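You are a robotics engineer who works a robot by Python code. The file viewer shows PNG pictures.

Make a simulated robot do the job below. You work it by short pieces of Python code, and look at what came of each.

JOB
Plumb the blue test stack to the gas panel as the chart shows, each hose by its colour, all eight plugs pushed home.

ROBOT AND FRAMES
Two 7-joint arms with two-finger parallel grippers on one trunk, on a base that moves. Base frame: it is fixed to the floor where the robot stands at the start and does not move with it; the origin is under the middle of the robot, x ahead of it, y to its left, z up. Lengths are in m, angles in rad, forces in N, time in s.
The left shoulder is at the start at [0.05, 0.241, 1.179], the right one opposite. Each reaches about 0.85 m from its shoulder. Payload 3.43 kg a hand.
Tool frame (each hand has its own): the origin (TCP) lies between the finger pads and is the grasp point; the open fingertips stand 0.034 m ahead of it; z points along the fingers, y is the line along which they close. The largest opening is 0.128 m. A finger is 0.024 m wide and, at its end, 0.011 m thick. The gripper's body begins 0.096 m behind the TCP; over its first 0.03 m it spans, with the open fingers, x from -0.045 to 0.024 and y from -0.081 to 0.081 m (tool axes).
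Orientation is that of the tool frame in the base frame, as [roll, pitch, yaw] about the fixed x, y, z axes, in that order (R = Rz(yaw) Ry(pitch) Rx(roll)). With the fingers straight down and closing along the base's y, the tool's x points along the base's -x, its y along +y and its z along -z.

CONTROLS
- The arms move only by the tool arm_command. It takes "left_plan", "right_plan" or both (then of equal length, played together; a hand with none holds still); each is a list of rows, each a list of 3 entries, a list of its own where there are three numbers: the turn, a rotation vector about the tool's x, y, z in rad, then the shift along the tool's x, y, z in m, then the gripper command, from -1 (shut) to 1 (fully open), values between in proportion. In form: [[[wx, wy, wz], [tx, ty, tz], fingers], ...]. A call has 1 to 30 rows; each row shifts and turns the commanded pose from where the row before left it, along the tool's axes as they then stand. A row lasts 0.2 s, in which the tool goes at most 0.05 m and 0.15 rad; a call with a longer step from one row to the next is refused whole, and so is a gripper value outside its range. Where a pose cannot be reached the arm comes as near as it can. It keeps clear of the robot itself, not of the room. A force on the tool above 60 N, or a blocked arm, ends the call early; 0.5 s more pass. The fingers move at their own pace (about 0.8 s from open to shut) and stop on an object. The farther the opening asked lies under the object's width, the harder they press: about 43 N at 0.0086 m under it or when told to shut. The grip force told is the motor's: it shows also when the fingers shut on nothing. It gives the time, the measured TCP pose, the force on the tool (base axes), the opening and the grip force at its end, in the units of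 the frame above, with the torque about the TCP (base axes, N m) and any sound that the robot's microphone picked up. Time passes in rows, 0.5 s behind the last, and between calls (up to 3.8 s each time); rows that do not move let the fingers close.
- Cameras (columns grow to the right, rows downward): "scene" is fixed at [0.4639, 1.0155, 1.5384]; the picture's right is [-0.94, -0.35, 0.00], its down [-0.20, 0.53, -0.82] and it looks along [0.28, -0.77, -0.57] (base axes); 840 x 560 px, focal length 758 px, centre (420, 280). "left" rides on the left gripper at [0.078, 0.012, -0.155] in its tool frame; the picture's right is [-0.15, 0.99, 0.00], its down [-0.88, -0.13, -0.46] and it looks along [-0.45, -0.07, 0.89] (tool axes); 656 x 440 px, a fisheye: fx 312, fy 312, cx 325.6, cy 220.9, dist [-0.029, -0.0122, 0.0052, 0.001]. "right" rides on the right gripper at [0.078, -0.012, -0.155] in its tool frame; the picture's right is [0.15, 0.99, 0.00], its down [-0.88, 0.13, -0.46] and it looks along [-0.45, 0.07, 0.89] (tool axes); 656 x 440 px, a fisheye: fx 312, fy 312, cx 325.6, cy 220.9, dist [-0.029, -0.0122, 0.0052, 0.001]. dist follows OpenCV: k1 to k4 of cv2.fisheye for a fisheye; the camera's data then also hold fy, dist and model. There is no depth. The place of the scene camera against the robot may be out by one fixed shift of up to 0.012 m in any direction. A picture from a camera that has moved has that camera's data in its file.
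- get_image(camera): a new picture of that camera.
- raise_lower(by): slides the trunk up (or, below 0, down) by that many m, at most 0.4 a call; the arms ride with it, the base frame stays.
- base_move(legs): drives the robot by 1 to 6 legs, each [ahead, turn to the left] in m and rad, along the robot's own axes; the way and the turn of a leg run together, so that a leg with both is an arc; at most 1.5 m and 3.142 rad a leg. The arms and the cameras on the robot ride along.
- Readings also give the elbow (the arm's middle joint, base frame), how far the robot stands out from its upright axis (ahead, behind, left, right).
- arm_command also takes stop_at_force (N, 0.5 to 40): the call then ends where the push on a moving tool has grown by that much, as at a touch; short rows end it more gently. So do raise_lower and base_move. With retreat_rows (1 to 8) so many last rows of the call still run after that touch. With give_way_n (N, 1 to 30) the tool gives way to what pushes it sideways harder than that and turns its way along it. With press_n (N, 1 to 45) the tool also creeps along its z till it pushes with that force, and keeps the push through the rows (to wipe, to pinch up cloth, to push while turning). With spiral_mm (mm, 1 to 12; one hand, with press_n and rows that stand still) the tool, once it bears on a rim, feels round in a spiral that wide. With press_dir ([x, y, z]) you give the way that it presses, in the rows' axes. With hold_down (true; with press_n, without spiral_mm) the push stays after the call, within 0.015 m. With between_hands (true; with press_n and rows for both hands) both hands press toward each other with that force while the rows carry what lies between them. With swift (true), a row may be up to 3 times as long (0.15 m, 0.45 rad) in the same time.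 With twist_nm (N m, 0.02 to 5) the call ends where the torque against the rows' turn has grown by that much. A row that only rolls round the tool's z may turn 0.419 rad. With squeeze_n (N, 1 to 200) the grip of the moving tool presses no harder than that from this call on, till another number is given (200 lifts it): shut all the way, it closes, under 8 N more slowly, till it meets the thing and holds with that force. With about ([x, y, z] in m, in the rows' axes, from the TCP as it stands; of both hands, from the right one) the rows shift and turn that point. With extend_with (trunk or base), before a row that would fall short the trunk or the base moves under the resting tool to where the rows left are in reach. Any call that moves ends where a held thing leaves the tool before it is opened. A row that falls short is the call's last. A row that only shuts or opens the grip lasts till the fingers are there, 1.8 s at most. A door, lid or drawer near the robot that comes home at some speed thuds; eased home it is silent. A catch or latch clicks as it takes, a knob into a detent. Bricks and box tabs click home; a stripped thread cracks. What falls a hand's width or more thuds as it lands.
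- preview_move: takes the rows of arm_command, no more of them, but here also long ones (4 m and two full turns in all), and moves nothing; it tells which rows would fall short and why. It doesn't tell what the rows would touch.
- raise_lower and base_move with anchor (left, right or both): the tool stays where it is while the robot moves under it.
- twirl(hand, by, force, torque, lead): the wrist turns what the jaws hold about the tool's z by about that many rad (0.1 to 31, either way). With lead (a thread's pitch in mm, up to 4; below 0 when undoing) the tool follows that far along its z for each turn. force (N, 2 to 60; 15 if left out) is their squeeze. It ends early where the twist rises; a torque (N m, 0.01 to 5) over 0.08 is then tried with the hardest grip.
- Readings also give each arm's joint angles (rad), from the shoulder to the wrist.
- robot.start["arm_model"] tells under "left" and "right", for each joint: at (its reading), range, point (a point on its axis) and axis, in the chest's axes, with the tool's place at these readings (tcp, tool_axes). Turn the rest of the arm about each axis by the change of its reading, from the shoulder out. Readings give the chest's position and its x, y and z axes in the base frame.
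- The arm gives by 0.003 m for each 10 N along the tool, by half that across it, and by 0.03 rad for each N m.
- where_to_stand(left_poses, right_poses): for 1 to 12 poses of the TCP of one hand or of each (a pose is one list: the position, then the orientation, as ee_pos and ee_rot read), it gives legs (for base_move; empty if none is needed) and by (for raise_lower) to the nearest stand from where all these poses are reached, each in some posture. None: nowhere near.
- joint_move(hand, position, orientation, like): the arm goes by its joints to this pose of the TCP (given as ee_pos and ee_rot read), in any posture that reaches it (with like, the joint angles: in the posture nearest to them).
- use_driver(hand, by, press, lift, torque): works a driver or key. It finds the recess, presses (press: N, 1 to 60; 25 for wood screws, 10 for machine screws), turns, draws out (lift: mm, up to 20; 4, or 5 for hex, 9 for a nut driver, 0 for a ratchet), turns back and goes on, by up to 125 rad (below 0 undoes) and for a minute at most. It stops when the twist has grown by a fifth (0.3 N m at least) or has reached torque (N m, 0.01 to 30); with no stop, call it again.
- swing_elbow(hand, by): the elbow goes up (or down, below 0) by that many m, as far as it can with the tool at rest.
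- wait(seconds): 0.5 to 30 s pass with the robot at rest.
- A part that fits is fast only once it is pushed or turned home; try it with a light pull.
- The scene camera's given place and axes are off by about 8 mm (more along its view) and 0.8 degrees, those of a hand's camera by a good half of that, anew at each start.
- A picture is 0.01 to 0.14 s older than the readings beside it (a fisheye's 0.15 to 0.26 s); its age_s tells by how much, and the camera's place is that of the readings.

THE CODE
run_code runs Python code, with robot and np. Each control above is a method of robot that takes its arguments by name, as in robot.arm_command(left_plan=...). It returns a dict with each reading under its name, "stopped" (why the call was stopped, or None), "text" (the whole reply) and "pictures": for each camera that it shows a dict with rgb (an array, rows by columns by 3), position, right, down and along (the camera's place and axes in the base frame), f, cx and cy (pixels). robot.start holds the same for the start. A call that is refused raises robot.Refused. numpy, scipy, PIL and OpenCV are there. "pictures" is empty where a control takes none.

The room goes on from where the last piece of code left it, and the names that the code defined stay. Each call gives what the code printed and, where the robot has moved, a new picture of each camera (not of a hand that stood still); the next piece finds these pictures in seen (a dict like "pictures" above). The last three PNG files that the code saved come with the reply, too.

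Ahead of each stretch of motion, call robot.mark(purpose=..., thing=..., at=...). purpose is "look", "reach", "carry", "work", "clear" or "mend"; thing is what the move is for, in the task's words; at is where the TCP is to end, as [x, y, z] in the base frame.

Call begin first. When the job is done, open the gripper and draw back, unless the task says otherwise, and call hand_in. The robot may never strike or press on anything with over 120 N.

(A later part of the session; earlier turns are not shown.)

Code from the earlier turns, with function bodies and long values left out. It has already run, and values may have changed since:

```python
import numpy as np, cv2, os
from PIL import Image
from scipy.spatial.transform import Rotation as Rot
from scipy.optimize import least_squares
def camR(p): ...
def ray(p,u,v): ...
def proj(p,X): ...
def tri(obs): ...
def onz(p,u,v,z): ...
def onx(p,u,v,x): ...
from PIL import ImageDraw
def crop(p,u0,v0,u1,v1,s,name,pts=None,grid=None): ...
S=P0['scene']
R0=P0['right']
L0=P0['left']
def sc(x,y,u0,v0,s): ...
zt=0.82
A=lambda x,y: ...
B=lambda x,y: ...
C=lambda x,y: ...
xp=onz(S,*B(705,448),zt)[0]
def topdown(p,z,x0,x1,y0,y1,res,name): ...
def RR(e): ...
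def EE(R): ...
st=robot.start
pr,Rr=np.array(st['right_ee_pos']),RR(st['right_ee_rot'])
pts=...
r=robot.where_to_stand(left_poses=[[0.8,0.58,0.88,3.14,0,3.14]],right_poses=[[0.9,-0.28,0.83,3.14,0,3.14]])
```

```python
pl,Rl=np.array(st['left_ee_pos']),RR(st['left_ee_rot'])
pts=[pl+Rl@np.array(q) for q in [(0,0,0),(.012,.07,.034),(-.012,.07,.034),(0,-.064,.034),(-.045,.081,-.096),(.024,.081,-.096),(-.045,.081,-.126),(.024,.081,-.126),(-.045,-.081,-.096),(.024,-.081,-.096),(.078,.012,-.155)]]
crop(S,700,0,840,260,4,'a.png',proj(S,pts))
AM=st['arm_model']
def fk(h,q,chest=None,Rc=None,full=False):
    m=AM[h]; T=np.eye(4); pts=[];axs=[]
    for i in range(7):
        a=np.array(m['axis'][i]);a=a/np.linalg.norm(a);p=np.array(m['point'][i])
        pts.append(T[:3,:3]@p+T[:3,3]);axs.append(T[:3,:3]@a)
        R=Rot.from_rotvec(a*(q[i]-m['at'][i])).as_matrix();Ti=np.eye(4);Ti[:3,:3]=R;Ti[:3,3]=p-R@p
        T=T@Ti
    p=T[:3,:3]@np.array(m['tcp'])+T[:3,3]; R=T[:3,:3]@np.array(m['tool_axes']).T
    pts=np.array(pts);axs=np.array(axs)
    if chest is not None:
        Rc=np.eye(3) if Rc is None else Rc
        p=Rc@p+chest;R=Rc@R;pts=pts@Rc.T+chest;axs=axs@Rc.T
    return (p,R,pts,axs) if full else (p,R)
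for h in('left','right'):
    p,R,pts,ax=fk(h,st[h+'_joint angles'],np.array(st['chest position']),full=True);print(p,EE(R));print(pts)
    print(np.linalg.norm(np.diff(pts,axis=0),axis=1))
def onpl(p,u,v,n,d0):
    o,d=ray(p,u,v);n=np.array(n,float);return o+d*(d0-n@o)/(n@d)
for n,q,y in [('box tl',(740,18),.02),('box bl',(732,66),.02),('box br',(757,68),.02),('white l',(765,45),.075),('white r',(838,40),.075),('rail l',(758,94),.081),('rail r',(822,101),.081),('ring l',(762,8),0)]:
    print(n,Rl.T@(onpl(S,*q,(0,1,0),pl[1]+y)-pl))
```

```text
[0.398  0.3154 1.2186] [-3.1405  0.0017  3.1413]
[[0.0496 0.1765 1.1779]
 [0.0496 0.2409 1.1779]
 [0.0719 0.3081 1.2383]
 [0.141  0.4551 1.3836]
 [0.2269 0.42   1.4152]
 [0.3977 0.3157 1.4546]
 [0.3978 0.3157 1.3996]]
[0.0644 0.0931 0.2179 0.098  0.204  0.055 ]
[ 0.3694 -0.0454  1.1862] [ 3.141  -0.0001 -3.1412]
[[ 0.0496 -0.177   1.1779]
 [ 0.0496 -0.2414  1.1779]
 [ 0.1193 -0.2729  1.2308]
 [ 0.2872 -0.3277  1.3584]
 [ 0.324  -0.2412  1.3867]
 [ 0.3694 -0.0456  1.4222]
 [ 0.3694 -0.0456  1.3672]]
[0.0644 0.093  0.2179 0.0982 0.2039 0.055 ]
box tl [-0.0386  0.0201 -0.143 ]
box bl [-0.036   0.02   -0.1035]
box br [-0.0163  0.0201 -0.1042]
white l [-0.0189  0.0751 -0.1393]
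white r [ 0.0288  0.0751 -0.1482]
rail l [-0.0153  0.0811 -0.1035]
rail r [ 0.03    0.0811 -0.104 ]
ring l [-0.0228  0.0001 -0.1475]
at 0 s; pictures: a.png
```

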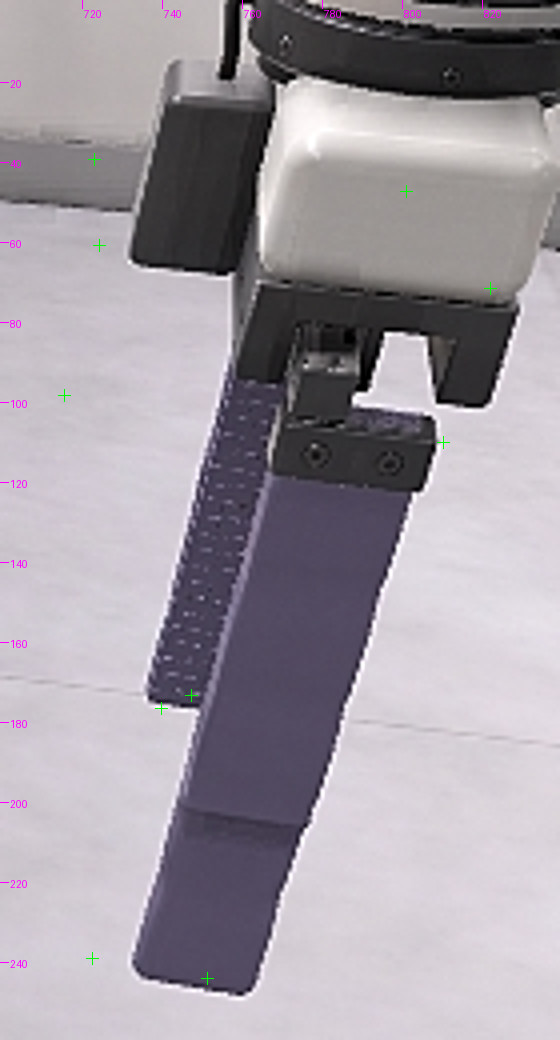

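```python
crop(S,740,420,840,560,7,'a.png')
crop(L0,30,0,320,90,4.5,'b.png')
crop(R0,270,0,470,60,6,'c.png')
print(tri([(S,808,510),(L0,186,38)]),tri([(L0,168,40),(R0,402,28)]),tri([(L0,250,22),(R0,312,12)]))
```

```text
(array([ 0.0916, -0.1085,  0.3685]), array([0.0064, 0.0064])) (array([0.1859, 0.053 , 0.8266]), array([0.003, 0.003])) (array([-0.284 , -0.2567, -1.4225]), array([0.0181, 0.0181]))
at 0 s; pictures: a.png, b.png, c.png
```

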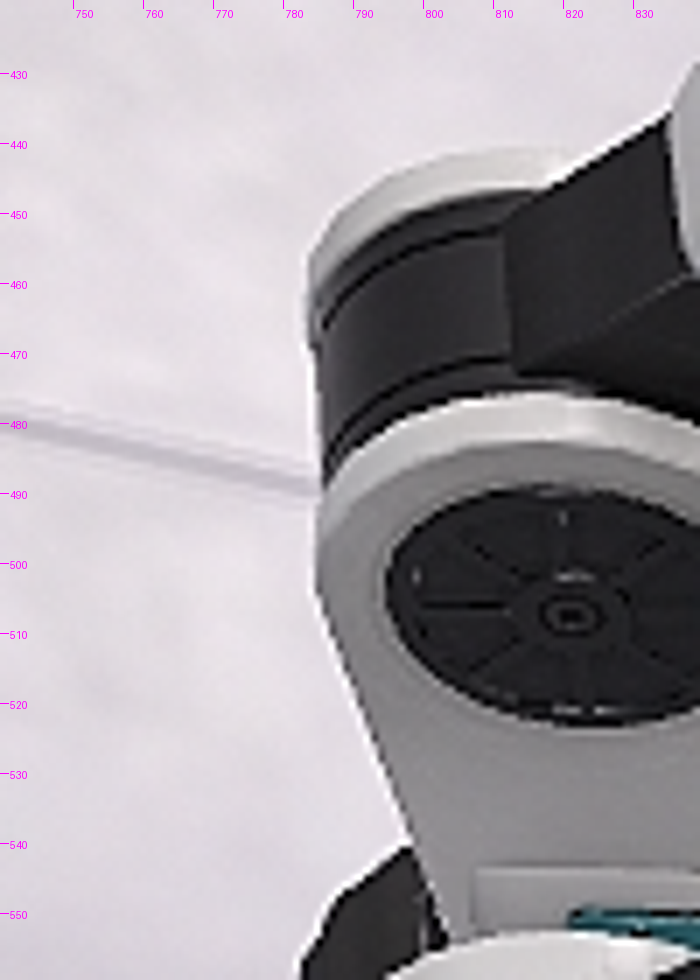

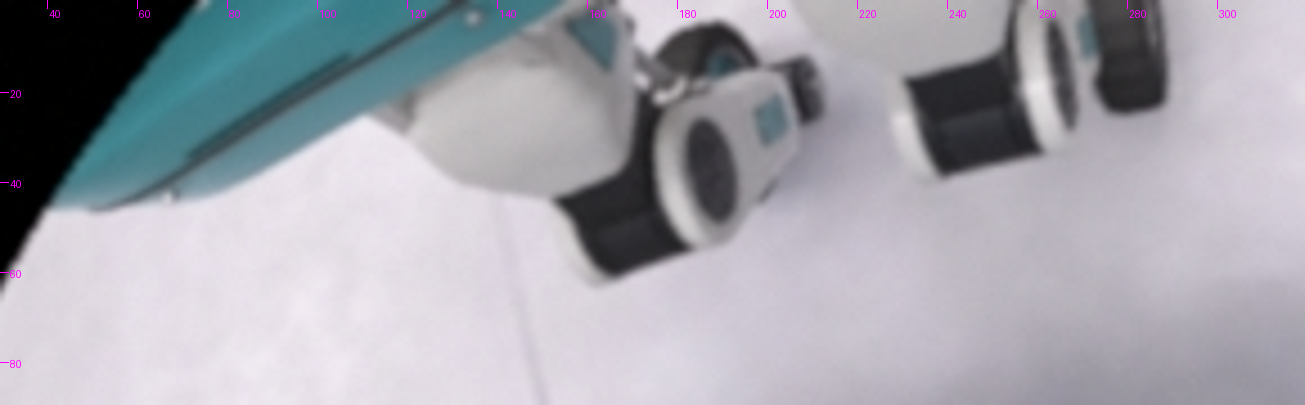

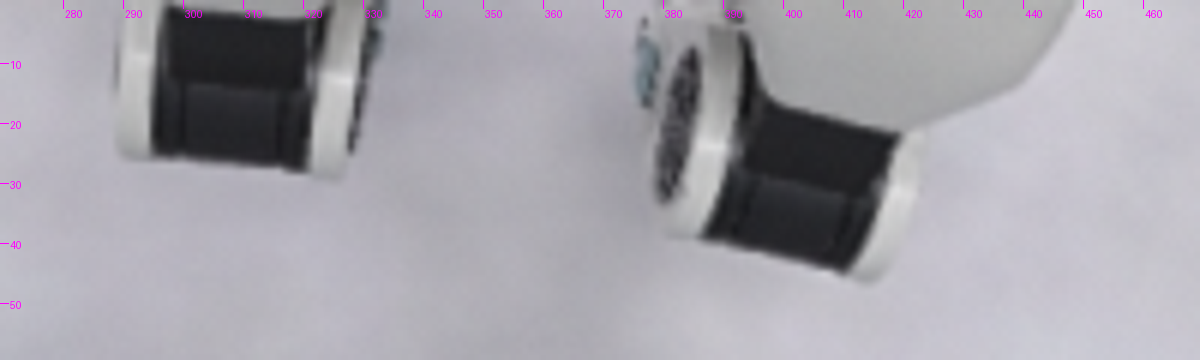

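```python
PICS={}
def show(r):
    for k in ('stopped','time_s','left_ee_pos','left_ee_rot','left_contact_force','left_gripper_width','left_grasp_force','left_joint angles','left_elbow','right_ee_pos','right_ee_rot','right_contact_force','right_gripper_width','right_grasp_force','right_joint angles','right_elbow','robot x, y, heading','chest position'):
        if k in r: print(k,r[k])
robot.mark(purpose='reach',thing='hoses on the bench',at=[0.62,0.17,1.186])
r=robot.base_move(legs=[[0,0.85],[0.175,0],[0.155,-0.8]])
print(r['text']); last=r
```

```text
time_s: 6.2
left_ee_pos: [0.6357, 0.5336, 1.2195]
left_ee_rot: [3.141, -0.001, -3.094]
left_contact_force: [-0.5, 0.1, 0.1]
left_moment: [0.02, -0.04, 0.03]
left_gripper_width: 0.1281
left_grasp_force: 0.0
left_joint angles: [-0.354, 2.337, 0.768, 1.614, 2.307, -1.761, 0.548]
left_elbow: [0.3692, 0.6597, 1.3832]
right_ee_pos: [0.6259, 0.1721, 1.188]
right_ee_rot: [-3.141, 0.0, -3.093]
right_contact_force: [-0.6, 0.6, 0.4]
right_moment: [0.03, 0.02, 0.03]
right_gripper_width: 0.1281
right_grasp_force: 0.0
right_joint angles: [2.218, 0.344, -1.566, 1.627, 2.199, -1.747, 1.342]
right_elbow: [0.5581, -0.1123, 1.361]
trunk travel left (down, up): [-0.35, 0.051]
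robot x, y, heading: [0.2537, 0.1987, 0.05]
stands out: [0.446, 0.28, 0.529, 0.382]
chest position: [0.2538, 0.198, 1.1782]
chest axes: [[0.9988, 0.049, -0.0001], [-0.049, 0.9988, 0.0001], [0.0001, -0.0001, 1.0]]
at 6 s; pictures: scene, right, left
```

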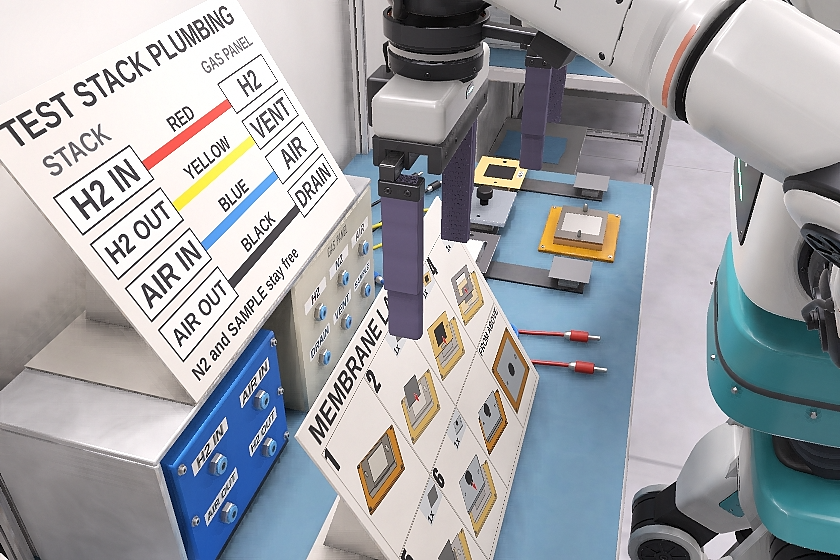

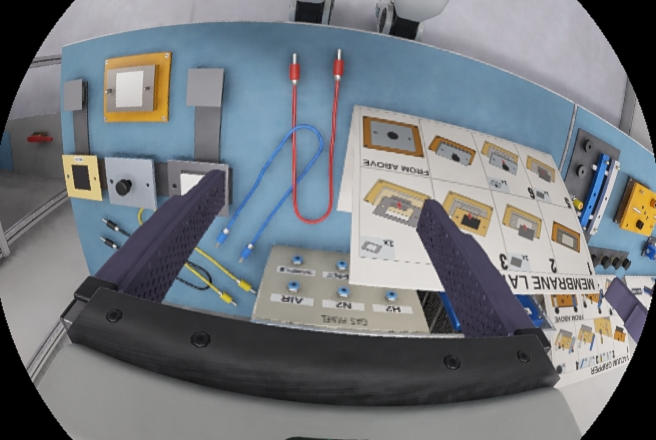

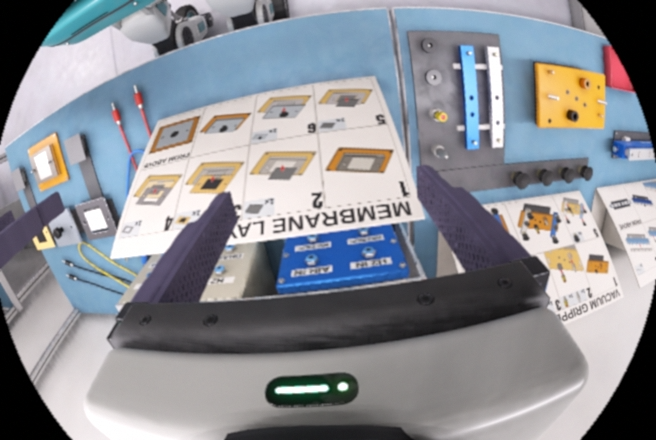

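```python
P1=dict(seen); S1,R1,L1=P1['scene'],P1['right'],P1['left']; st1=last
topdown(R1,.826,.45,1.12,-.42,.5,.0007,'a.png')
crop(R1,235,190,475,345,6,'b.png')
crop(L1,190,180,450,310,5.5,'c.png')
```

```text
at 6 s; pictures: a.png, b.png, c.png
```

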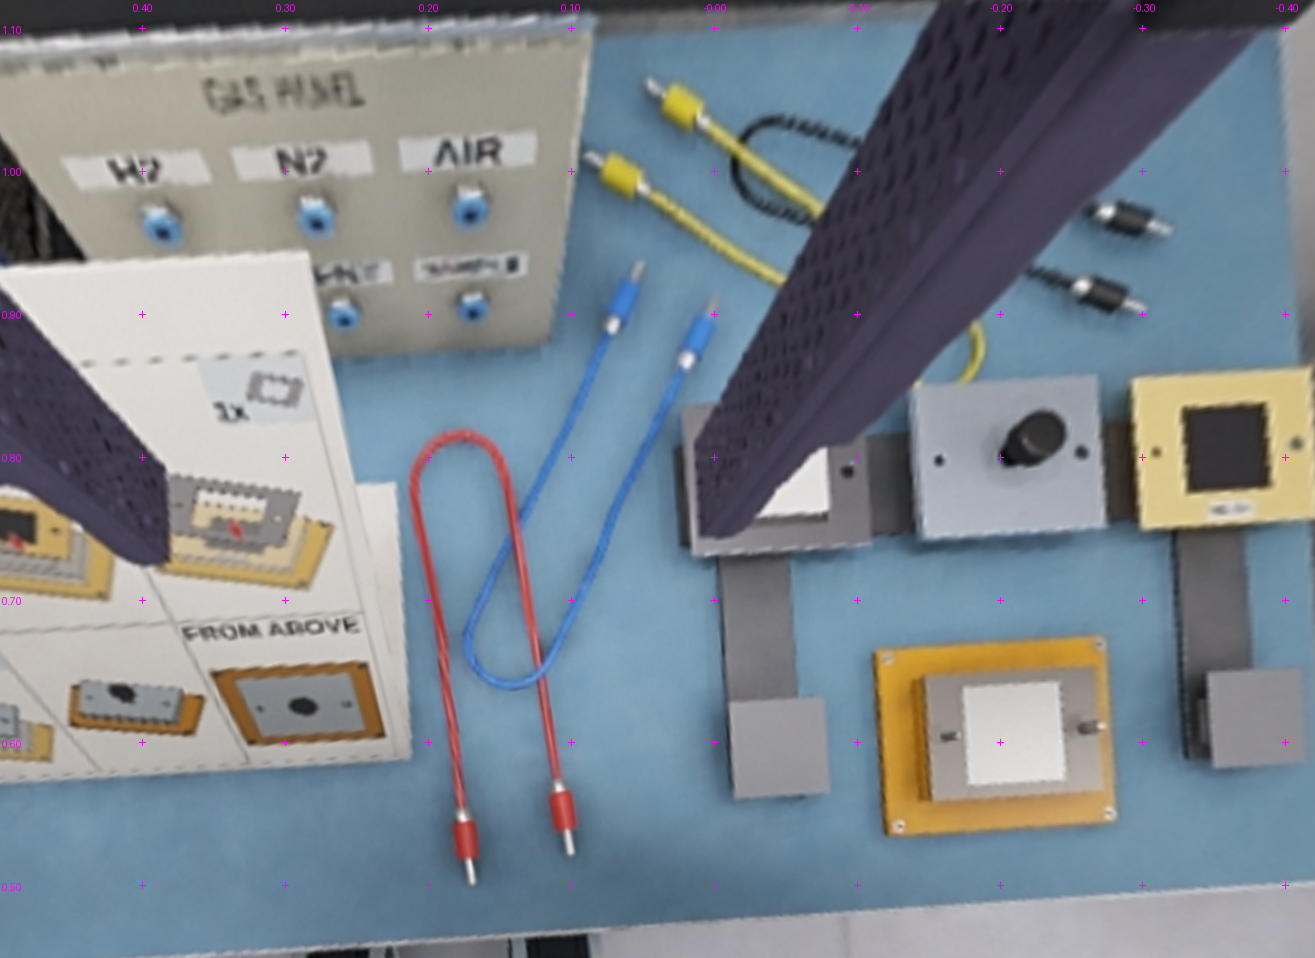

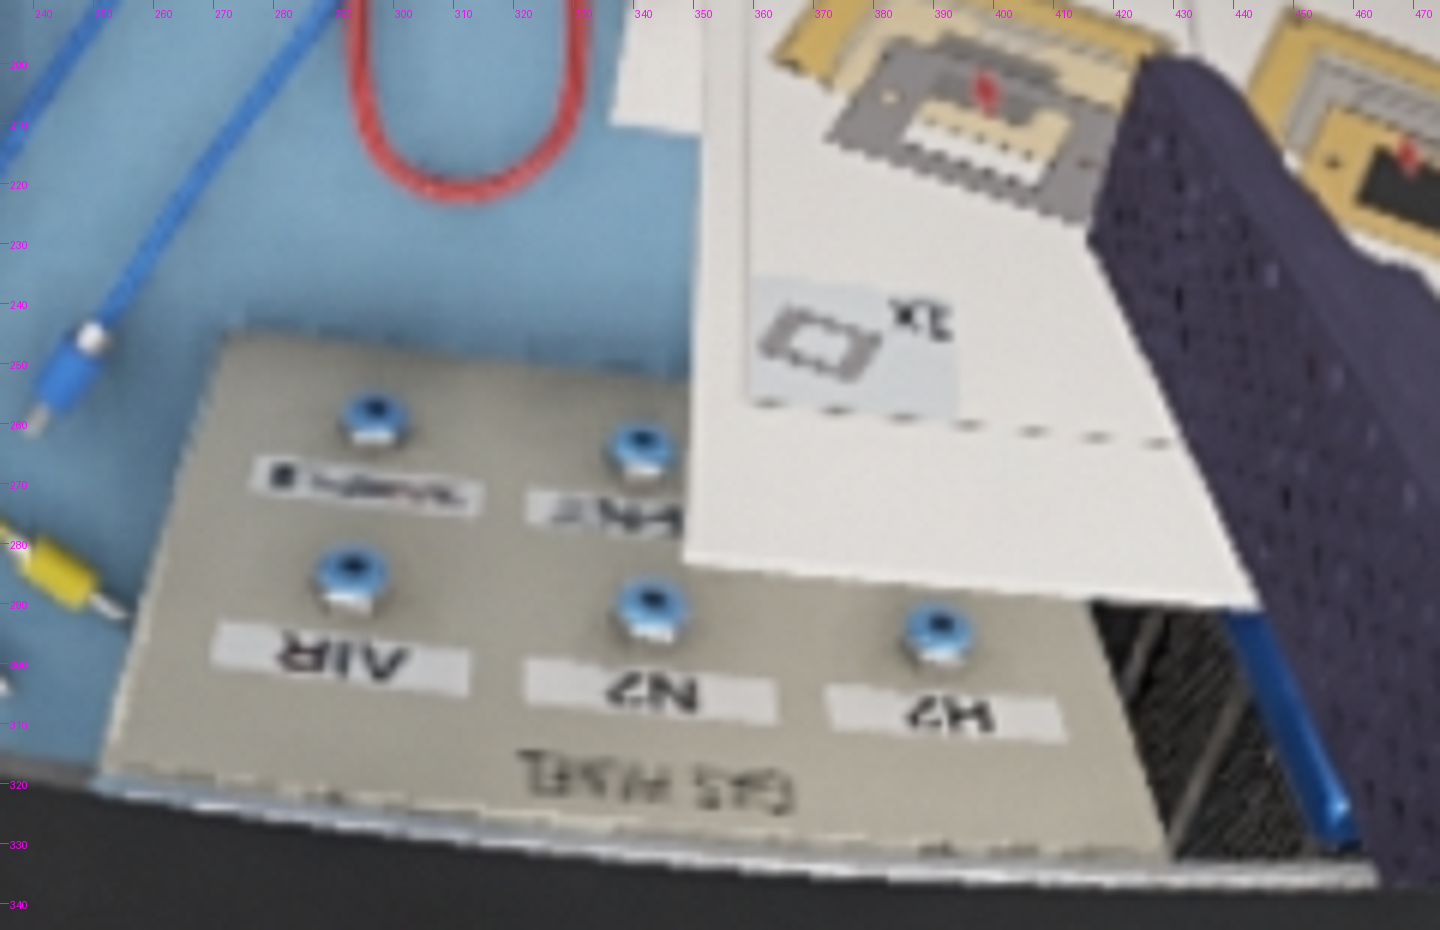

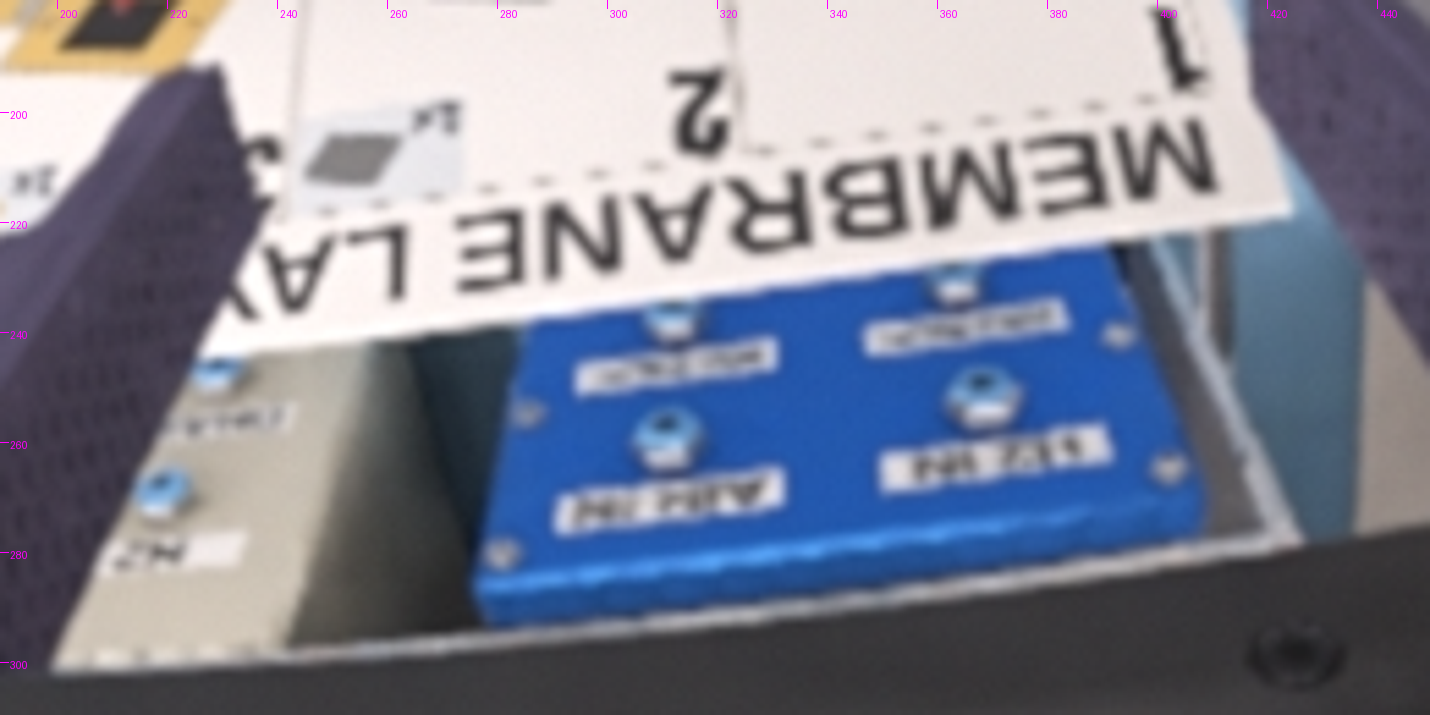

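```python
OBS=[]  # (name, camkey, pic, u, v, sigma)
def ob(n,ck,p,uv,s=0.7): OBS.append((n,ck,p,uv[0],uv[1],s))
for n,q in dict(H2=A(293,652),N2=A(383,515),AIR=A(463,392),DRAIN=A(310,830),VENT=A(395,688),SAMPLE=A(472,558),H2IN=B(372,660),AIRIN=B(543,403),AIROUT=B(416,854),H2OUT=B(571,594),
   cTR=A(750,185),cTL=B(660,543),cBR=C(636,990),pTR=A(481,135),red1=C(797,823),red2=C(817,950),red1t=C(882,831),red2t=C(908,960),os1=C(920,507),os2=C(650,466),os3=C(698,310),os4=C(950,345),tc=C(1088,226),blk1=A(650,112),blk2=A(738,145),
   sTL=B(212,680),sTR=B(578,168),sML=B(266,886),sMR=B(606,364)).items(): ob(n,'scene',S,q)
Rb=lambda x,y: sc(x,y,235,190,6); Lc=lambda x,y: sc(x,y,190,180,5.5)
def td(x,y): return proj(R1,[1.12-y*.0007,.5-x*.0007,.826])
for n,q in dict(SAMPLE=Rb(377,408),VENT=Rb(643,439),AIR=Rb(353,566),N2=Rb(653,599),H2=Rb(940,624),pTR=Rb(100,775),cTR=Rb(684,560),cBR=td(411,759),red1=td(564,809),red2=td(466,838),red1t=td(571,854),red2t=td(472,884),os1=td(898,826),os2=td(888,657),os3=td(1099,644),os4=td(1110,814),blk1=td(1128,218),blk2=td(1106,294)).items(): ob(n,'right',R1,q)
for n,q in dict(H2IN=Lc(981,381),AIRIN=Lc(665,420),H2=Lc(163,478),cTL=Lc(1291,214),sTL=Lc(1168,466),sTR=Lc(502,553),sML=Lc(1119,334),sMR=Lc(528,412)).items(): ob(n,'left',L1,q)
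for n,q in dict(H2OUT=Lc(672,303),DRAIN=Lc(215,360),cTR=(111,257),cBL=(377,76),red2=(139,100),red1=(116,116),AIROUT=Lc(955,265)).items(): ob(n,'left',L1,q,1.5)
for n,q in dict(red1t=sc(893,228,170,160,4),red1=sc(888,288,170,160,4),os1=sc(397,200,170,160,4),os2=sc(397,411,170,160,4),tc=(128,169)).items(): ob(n,'right',R0,q)
for n,q in dict(red2t=sc(786,134,60,150,4),red2=sc(806,196,60,150,4),os1=sc(328,285,60,150,4),cBR=sc(902,282,60,150,4),cBL=(485,186)).items(): ob(n,'left',L0,q,1.0)
CAL={'scene':np.zeros(6),'left':np.zeros(6),'right':np.zeros(6)}
def cor(p,ck,c=None):
    c=CAL[ck] if c is None else c
    R=camR(p);U,_,Vt=np.linalg.svd(R);R=U@Vt;R2=R@Rot.from_rotvec(c[3:]).as_matrix()
    q=dict(p);q['position']=np.array(p['position'])+R@c[:3];q['right'],q['down'],q['along']=R2.T;return q
PT={}
def bundle(extra=None,verbose=True):
    names=sorted({o[0] for o in OBS}); names=[n for n in names if sum(o[0]==n for o in OBS)>1]
    X0=np.array([tri([(cor(o[2],o[1]),o[3],o[4]) for o in OBS if o[0]==n])[0] for n in names]); ix={n:i for i,n in enumerate(names)}
    cks=['scene','left','right']; sig=np.array([[.008]*3+[.012]*3,[.003]*3+[.006]*3,[.003]*3+[.006]*3])
    groups={}
    for o in OBS:
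        if o[0] in ix: groups.setdefault(id(o[2]),[]).append(o)
    def f(x):
        c=x[:18].reshape(3,6);X=x[18:].reshape(-1,3);res=[(c/sig).ravel()]
        for g in groups.values():
            p=cor(g[0][2],g[0][1],c[cks.index(g[0][1])])
            res.append(((np.atleast_2d(proj(p,X[[ix[o[0]] for o in g]]))-np.array([[o[3],o[4]] for o in g]))/np.array([[o[5]] for o in g])).ravel())
        if extra: res.append(np.array(extra(lambda n:X[ix[n]],dict(zip(cks,c)))))
        return np.concatenate(res)
    s=least_squares(f,np.r_[np.concatenate([CAL[k] for k in cks]),X0.ravel()],loss='soft_l1',x_scale=1e-3)
    for i,k in enumerate(cks): CAL[k]=s.x[6*i:6*i+6]
    for n in names: PT[n]=s.x[18:].reshape(-1,3)[ix[n]]
    if verbose:
        print(CAL,'cost',s.cost)
        for n in names: print(n,PT[n],[round(float(np.linalg.norm(proj(cor(o[2],o[1]),PT[n])-[o[3],o[4]])),1) for o in OBS if o[0]==n])
bundle()
```

```text
{'scene': array([-0.0058, -0.0063,  0.0119, -0.0024,  0.0047,  0.0005]), 'left': array([ 0.0015,  0.0017, -0.0058, -0.0011, -0.0002, -0.0055]), 'right': array([-0.0002, -0.0045,  0.0032,  0.0007, -0.0061, -0.0008])} cost 15.703737275397128
AIR [0.8622 0.1636 0.9509] [0.3, 0.4]
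AIRIN [0.8421 0.4882 0.9489] [0.4, 0.8]
AIROUT [0.8366 0.5837 0.8731] [0.0, 0.4]
DRAIN [0.8549 0.3181 0.871 ] [0.1, 0.5]
H2 [0.8515 0.3239 0.951 ] [0.4, 0.2, 0.9]
H2IN [0.8369 0.5839 0.9486] [0.3, 0.5]
H2OUT [0.8441 0.4869 0.8711] [0.0, 0.1]
N2 [0.8571 0.244  0.9507] [0.2, 0.2]
SAMPLE [0.8612 0.1639 0.8777] [0.5, 0.8]
VENT [0.8568 0.244  0.8762] [0.3, 0.4]
blk1 [ 0.9607 -0.2903  0.8282] [0.0, 0.1]
blk2 [ 0.9088 -0.2763  0.826 ] [0.2, 0.3]
cBL [0.5672 0.6296 0.8218] [0.2, 0.1]
cBR [0.5867 0.2079 0.8251] [0.2, 0.2, 0.5]
cTL [0.7153 0.6347 1.0845] [0.0, 0.0]
cTR [0.7378 0.2165 1.0862] [0.5, 0.5, 1.5]
os1 [ 0.5393 -0.1284  0.8305] [0.1, 0.2, 0.2, 0.3]
os2 [ 0.6557 -0.1219  0.8301] [0.3, 0.2, 0.4]
os3 [ 0.6648 -0.2696  0.8281] [0.2, 0.2]
os4 [ 0.5471 -0.2766  0.8284] [0.0, 0.0]
pTR [0.8756 0.111  1.0277] [0.7, 0.9]
red1 [0.5511 0.1027 0.8301] [0.5, 0.3, 1.3, 0.3]
red1t [0.5202 0.0977 0.8306] [0.1, 0.1, 0.0]
red2 [0.5315 0.17   0.829 ] [0.3, 0.0, 2.5, 0.4]
red2t [0.5    0.1661 0.8302] [0.2, 0.2, 0.9]
sML [0.8426 0.6321 0.9164] [0.2, 0.5]
sMR [0.8523 0.441  0.9193] [0.3, 0.5]
sTL [0.8421 0.6326 0.9917] [0.1, 0.1]
sTR [0.8518 0.4419 0.9947] [0.2, 0.3]
tc [ 0.4982 -0.4398  0.8177] [0.8, 1.1]
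at 6 s; pictures: none, as the robot has not moved
```

```python
Sc=cor(S,'scene');R1c=cor(R1,'right');L1c=cor(L1,'left')
psi=0.061;OU=np.array([0.857,0.244,0.82]);RU=Rot.from_euler('z',psi).as_matrix()
toU=lambda X:(np.array(X)-OU)@RU
frU=lambda U:np.array(U,float)@RU.T+OU
for n in ['AIR','N2','H2','SAMPLE','VENT','DRAIN','AIRIN','H2IN','H2OUT','AIROUT','cBL','cBR','cTL','cTR','pTR','sTL','sTR']: print(n,toU(PT[n]))
X,e=tri([(Sc,*B(122,650)),(L1c,*Lc(1285,538))]);print('hood corner',toU(X),e)
print('panel BR',toU(onz(R1c,*Rb(228,335),.82)),'foot',toU(onz(R1c,*Rb(610,122),.823)))
print('panel BL',toU(onz(Sc,*B(705,448),.82)),'stack bottom',toU(onz(Sc,*B(632,572),.82)))
print('chart foot',[toU(onz(Sc,*q,.823)) for q in (B(778,978),B(835,785),B(705,1040),B(990,1040))])
crop(S,0,200,300,560,3.5,'a.png')
crop(S,280,420,430,560,7,'b.png')
crop(S,300,0,440,240,4.5,'c.png')
```

```text
AIR [ 0.0003 -0.0806  0.1309]
N2 [0.0001 0.     0.1307]
H2 [-0.0006  0.0801  0.131 ]
SAMPLE [-0.0006 -0.0803  0.0577]
VENT [-0.0003 -0.      0.0562]
DRAIN [0.0024 0.0741 0.051 ]
AIRIN [0.     0.2447 0.1289]
H2IN [0.0006 0.3405 0.1286]
H2OUT [0.0019 0.2432 0.0511]
AIROUT [0.0003 0.3403 0.0531]
cBL [-0.2657  0.4026  0.0018]
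cBR [-0.272  -0.0196  0.0051]
cTL [-0.1176  0.3986  0.2645]
cTR [-0.1206 -0.0202  0.2662]
pTR [ 0.0104 -0.1339  0.2077]
sTL [0.0088 0.3888 0.1717]
sTR [0.0069 0.1979 0.1747]
hood corner [0.0095 0.4136 0.2094] [0.0011 0.0011]
panel BR [ 0.0154 -0.133   0.    ] foot [-0.0791 -0.0205  0.003 ]
panel BL [0.0134 0.1304 0.    ] stack bottom [0.0134 0.1878 0.    ]
chart foot [array([-0.0893,  0.3158,  0.003 ]), array([-0.08  ,  0.2499,  0.003 ]), array([-0.078 ,  0.3395,  0.003 ]), array([-0.1515,  0.3176,  0.003 ])]
at 6 s; pictures: a.png, b.png, c.png
```

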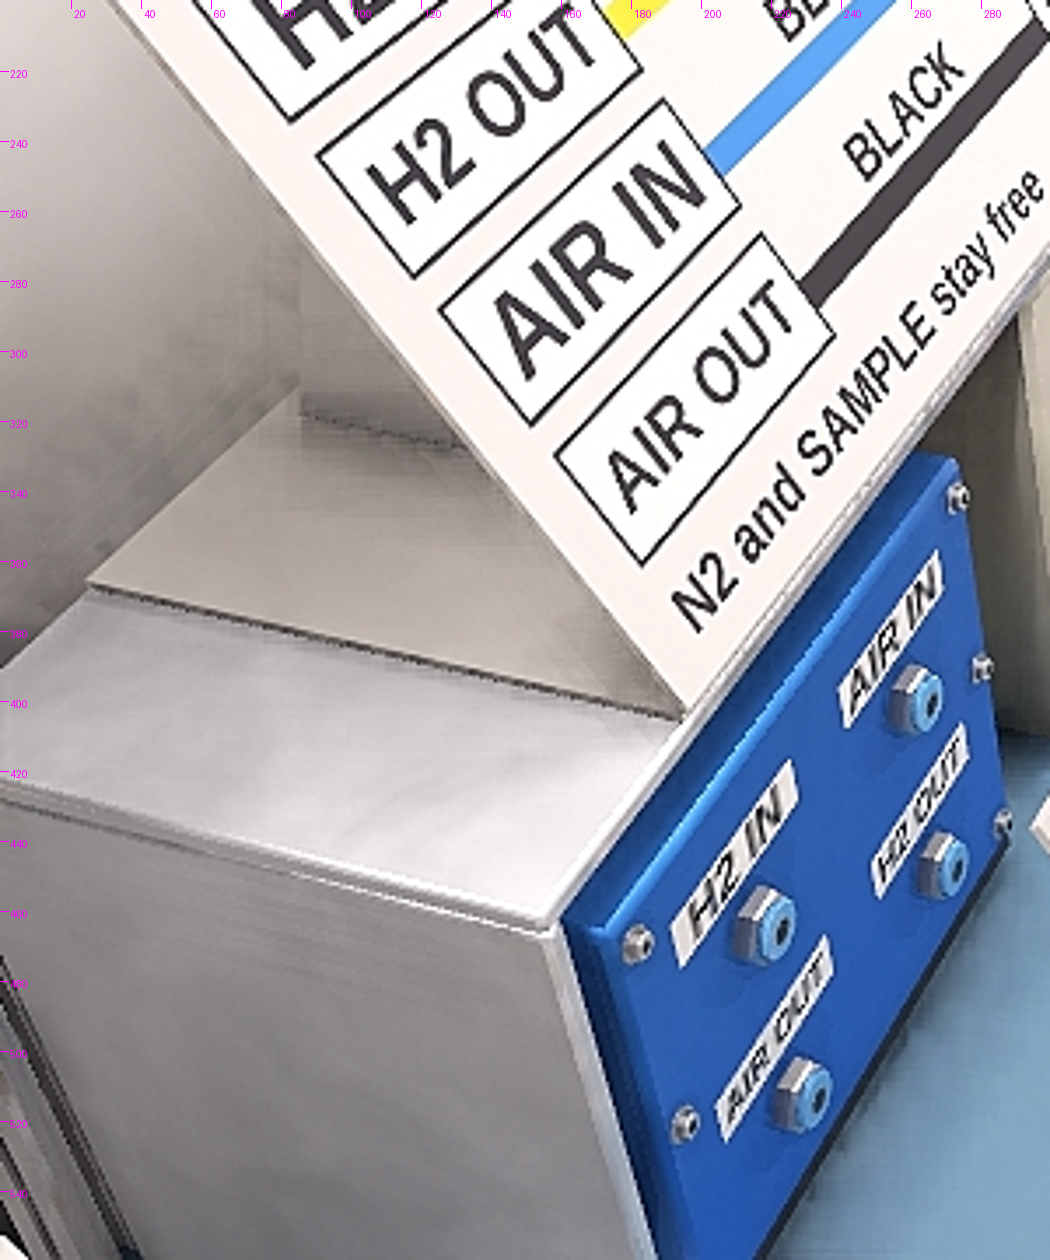

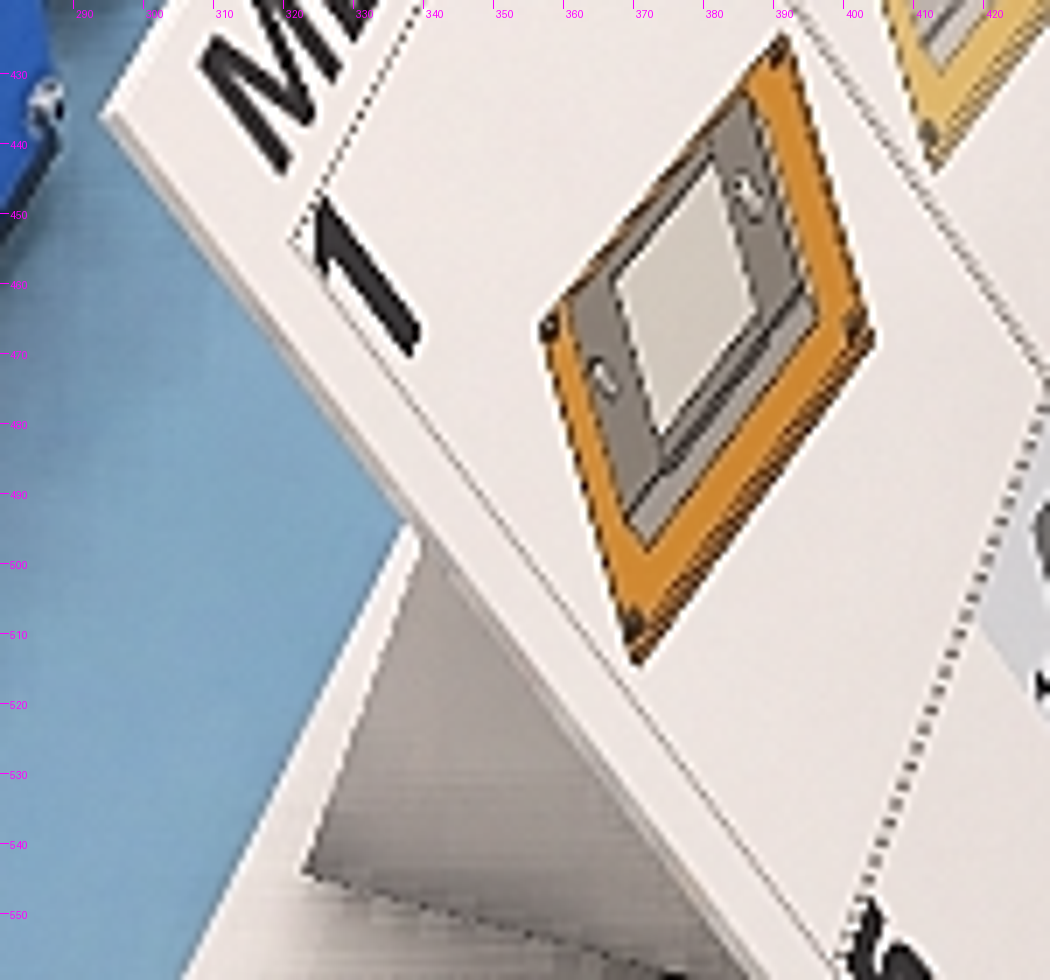

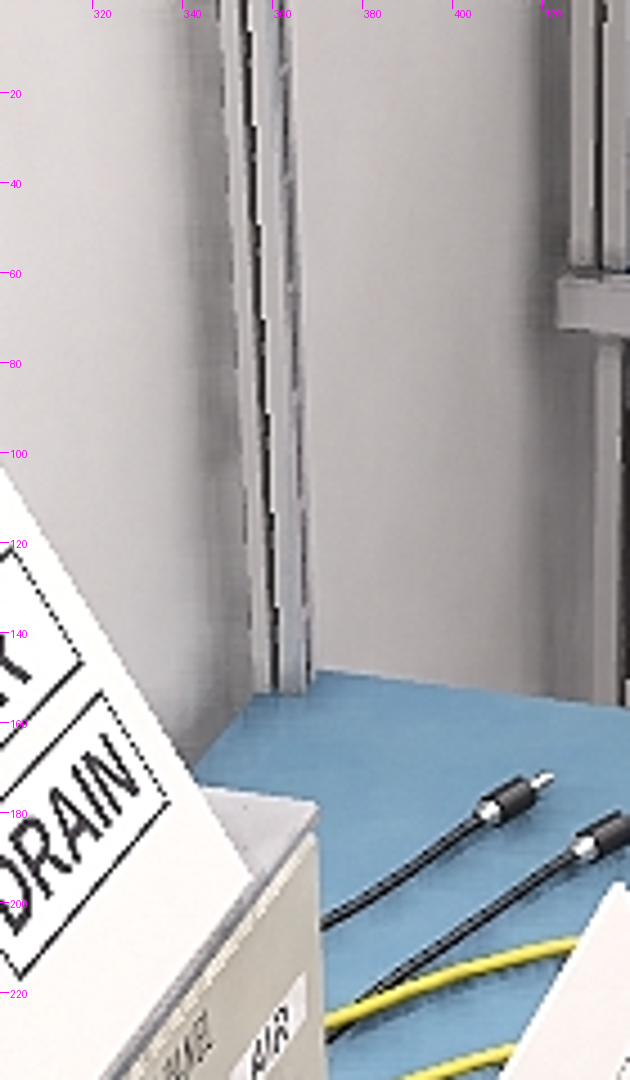

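```python
def onU(p,uv,ax,val):
    o,d=ray(p,*uv);o=toU(o);d=d@RU;return o+d*(val-o[ax])/d[ax]
print('rib',onU(Sc,sc(303,872,280,420,7),1,.316),onU(Sc,sc(423,540,280,420,7),1,.316))
bl=onU(Sc,sc(686,717,0,200,3.5),2,.214);br=onU(Sc,sc(252,880,300,0,4.5),2,.214);print('pchart bottom',bl,br)
print('pchart left edge',onU(Sc,sc(112,0,0,200,3.5),1,bl[1]),onU(Sc,(0,160),1,bl[1]),'right edge',onU(Sc,(238,0),1,br[1]))
print('pchart foot',onU(Sc,sc(87,582,0,200,3.5),2,.214),'hood right',onU(Sc,sc(318,803,300,0,4.5),2,.211),onU(Sc,sc(200,787,300,0,4.5),2,.211))
print('post',toU(onz(Sc,*sc(280,692,300,0,4.5),.82)))
print('blue plate top',onU(Sc,B(165,662),0,.011),onU(Sc,B(572,122),0,.011))
for n,q in dict(y1=(683,106),y1t=(648,85),y2=(620,175),y2t=(585,156),b1=(626,296),b1t=(641,263),b2=(700,331),b2t=(715,299),rack1=(683,405),rack2=(1315,368),rack3=(692,555)).items(): print(n,onz(R1c,*td(*q),.829),toU(onz(R1c,*td(*q),.829)))
print('rack top', tri([(Sc,*C(497,387)),(R1c,*td(920,538))]), tri([(Sc,*C(421,238)),(R1c,*td(1040,430))]),tri([(Sc,*C(556,236)),(R1c,*td(1142,530))]),tri([(Sc,*C(480,420)),(R1c,*td(871,545))]),tri([(Sc,*C(835,610)),(R1c,*td(735,797))]))
crop(L1,380,150,600,330,6,'a.png')
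```

```text
rib [-0.0879  0.316   0.0025] [-0.1136  0.316   0.0908]
pchart bottom [0.0121 0.3461 0.214 ] [ 0.0121 -0.0823  0.214 ]
pchart left edge [0.1262 0.3461 0.4142] [0.1449 0.3461 0.4473] right edge [ 0.1548 -0.0823  0.4649]
pchart foot [0.2037 0.3464 0.214 ] hood right [ 0.012  -0.1422  0.211 ] [ 0.0525 -0.1418  0.211 ]
post [ 0.214  -0.6329  0.    ]
blue plate top [0.011  0.3994 0.1886] [0.011  0.1904 0.1843]
y1 [1.0368 0.019  0.829 ] [ 0.1657 -0.2355  0.009 ]
y1t [1.0512 0.0432 0.829 ] [ 0.1816 -0.2122  0.009 ]
y2 [0.9889 0.0627 0.829 ] [ 0.1206 -0.189   0.009 ]
y2t [1.002  0.0869 0.829 ] [ 0.1351 -0.1657  0.009 ]
b1 [0.9054 0.0587 0.829 ] [ 0.037  -0.1879  0.009 ]
b1t [0.9282 0.0483 0.829 ] [ 0.0591 -0.1997  0.009 ]
b2 [0.8813 0.0076 0.829 ] [ 0.0099 -0.2374  0.009 ]
b2t [ 0.9034 -0.0028  0.829 ] [ 0.0313 -0.2492  0.009 ]
rack1 [0.8302 0.0195 0.829 ] [-0.0405 -0.2225  0.009 ]
rack2 [ 0.8564 -0.4199  0.829 ] [-0.0411 -0.6626  0.009 ]
rack3 [0.7266 0.0135 0.829 ] [-0.1442 -0.2221  0.009 ]
rack top (array([ 0.7292, -0.1321,  0.8497]), array([0.0012, 0.0012])) (array([ 0.7802, -0.182 ,  0.8896]), array([0.001, 0.001])) (array([ 0.7378, -0.2832,  0.8469]), array([0.0008, 0.0008])) (array([ 0.7263, -0.0992,  0.8509]), array([0.0009, 0.0009])) (array([ 0.5584, -0.0085,  0.851 ]), array([0.0004, 0.0004]))
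at 6 s; pictures: a.png
```

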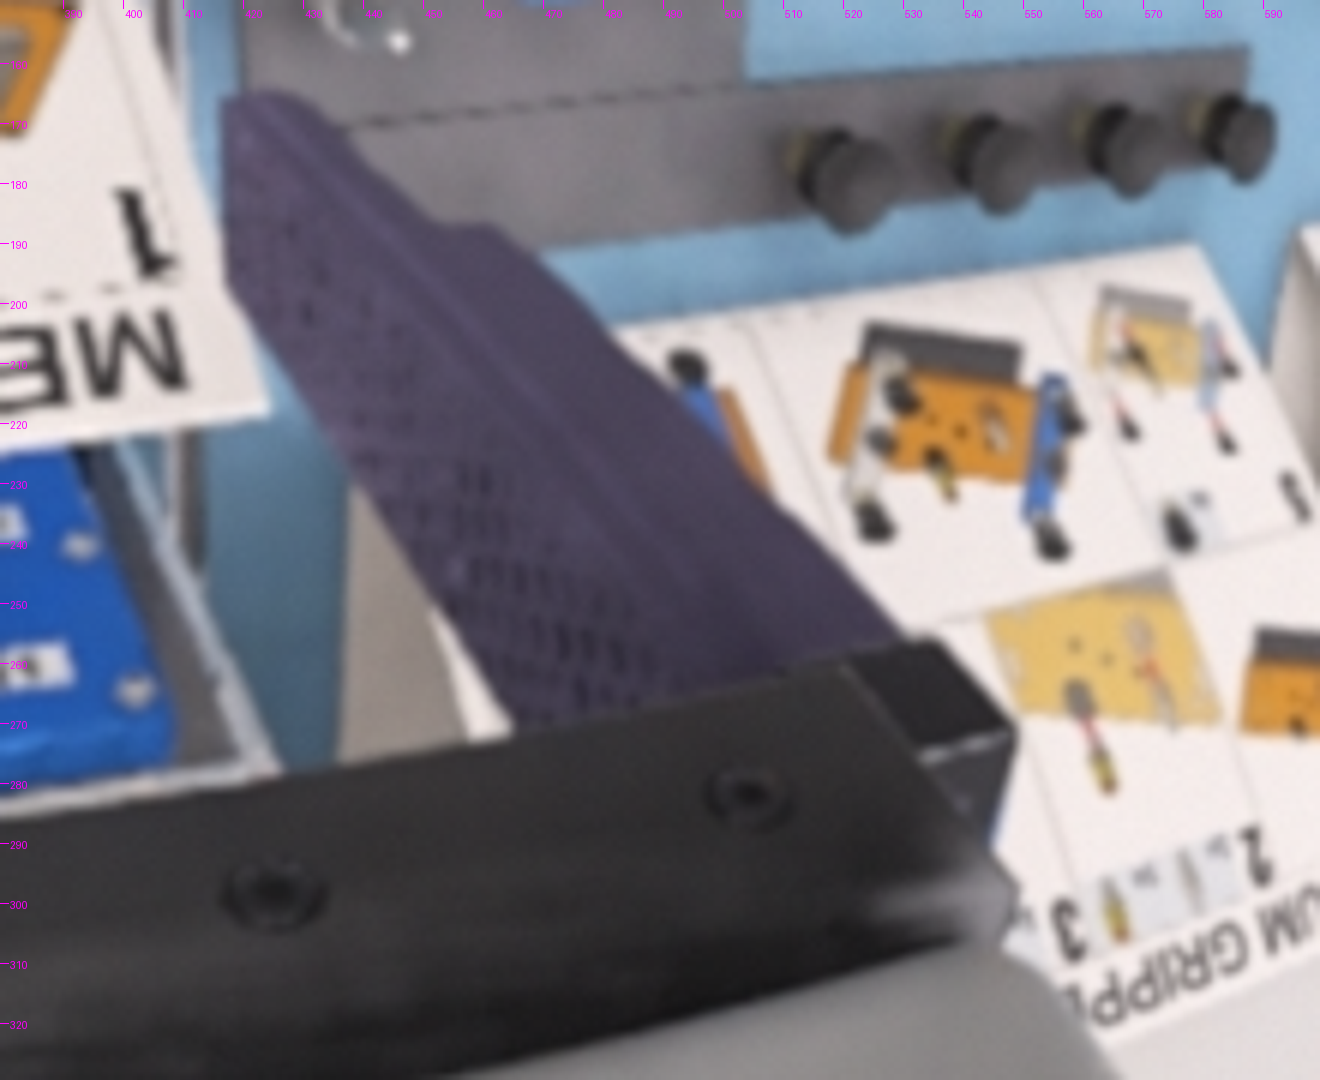

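```python
S1c=cor(S1,'scene')
pl,Rl=np.array(st1['left_ee_pos']),RR(st1['left_ee_rot']);pr,Rr=np.array(st1['right_ee_pos']),RR(st1['right_ee_rot'])
pts=[pl+Rl@np.array(q) for q in [(0,0,0),(.012,.07,.034),(-.012,.07,.034),(-.024,.081,-.096),(.024,.081,-.096),(-.045,0,-.096),(-.045,0,-.143),(.078,.012,-.155),(0,0,-.181),(0.045,0,-.16),(-0.045,0,-.16)]]
pts+=[pr+Rr@np.array(q) for q in [(.012,.07,.034),(-.012,.07,.034)]]
crop(S1,340,0,640,350,3.5,'a.png',proj(S1c,pts))
crop(S1,560,0,840,560,2.2,'b.png')
for n,q in dict(vBL=(481,204),vBR=(579,190),vfoot1=(438,230),vfoot2=(435,278),vedge=(457,273)).items(): print(n,toU(onz(L1c,*q,.82)))
print(toU(onz(L1c,417,165,.825)),toU(onz(L1c,588,157,.825)),toU(onz(L1c,472,190,.825)))
```

```text
vBL [0.0142 0.6067 0.    ]
vBR [0.0147 0.9231 0.    ]
vfoot1 [0.0622 0.5047 0.    ]
vfoot2 [0.194  0.5026 0.    ]
vedge [0.191  0.5597 0.    ]
[-0.0908  0.4602  0.005 ] [-0.0754  0.9378  0.005 ] [-0.0238  0.58    0.005 ]
at 6 s; pictures: a.png, b.png
```

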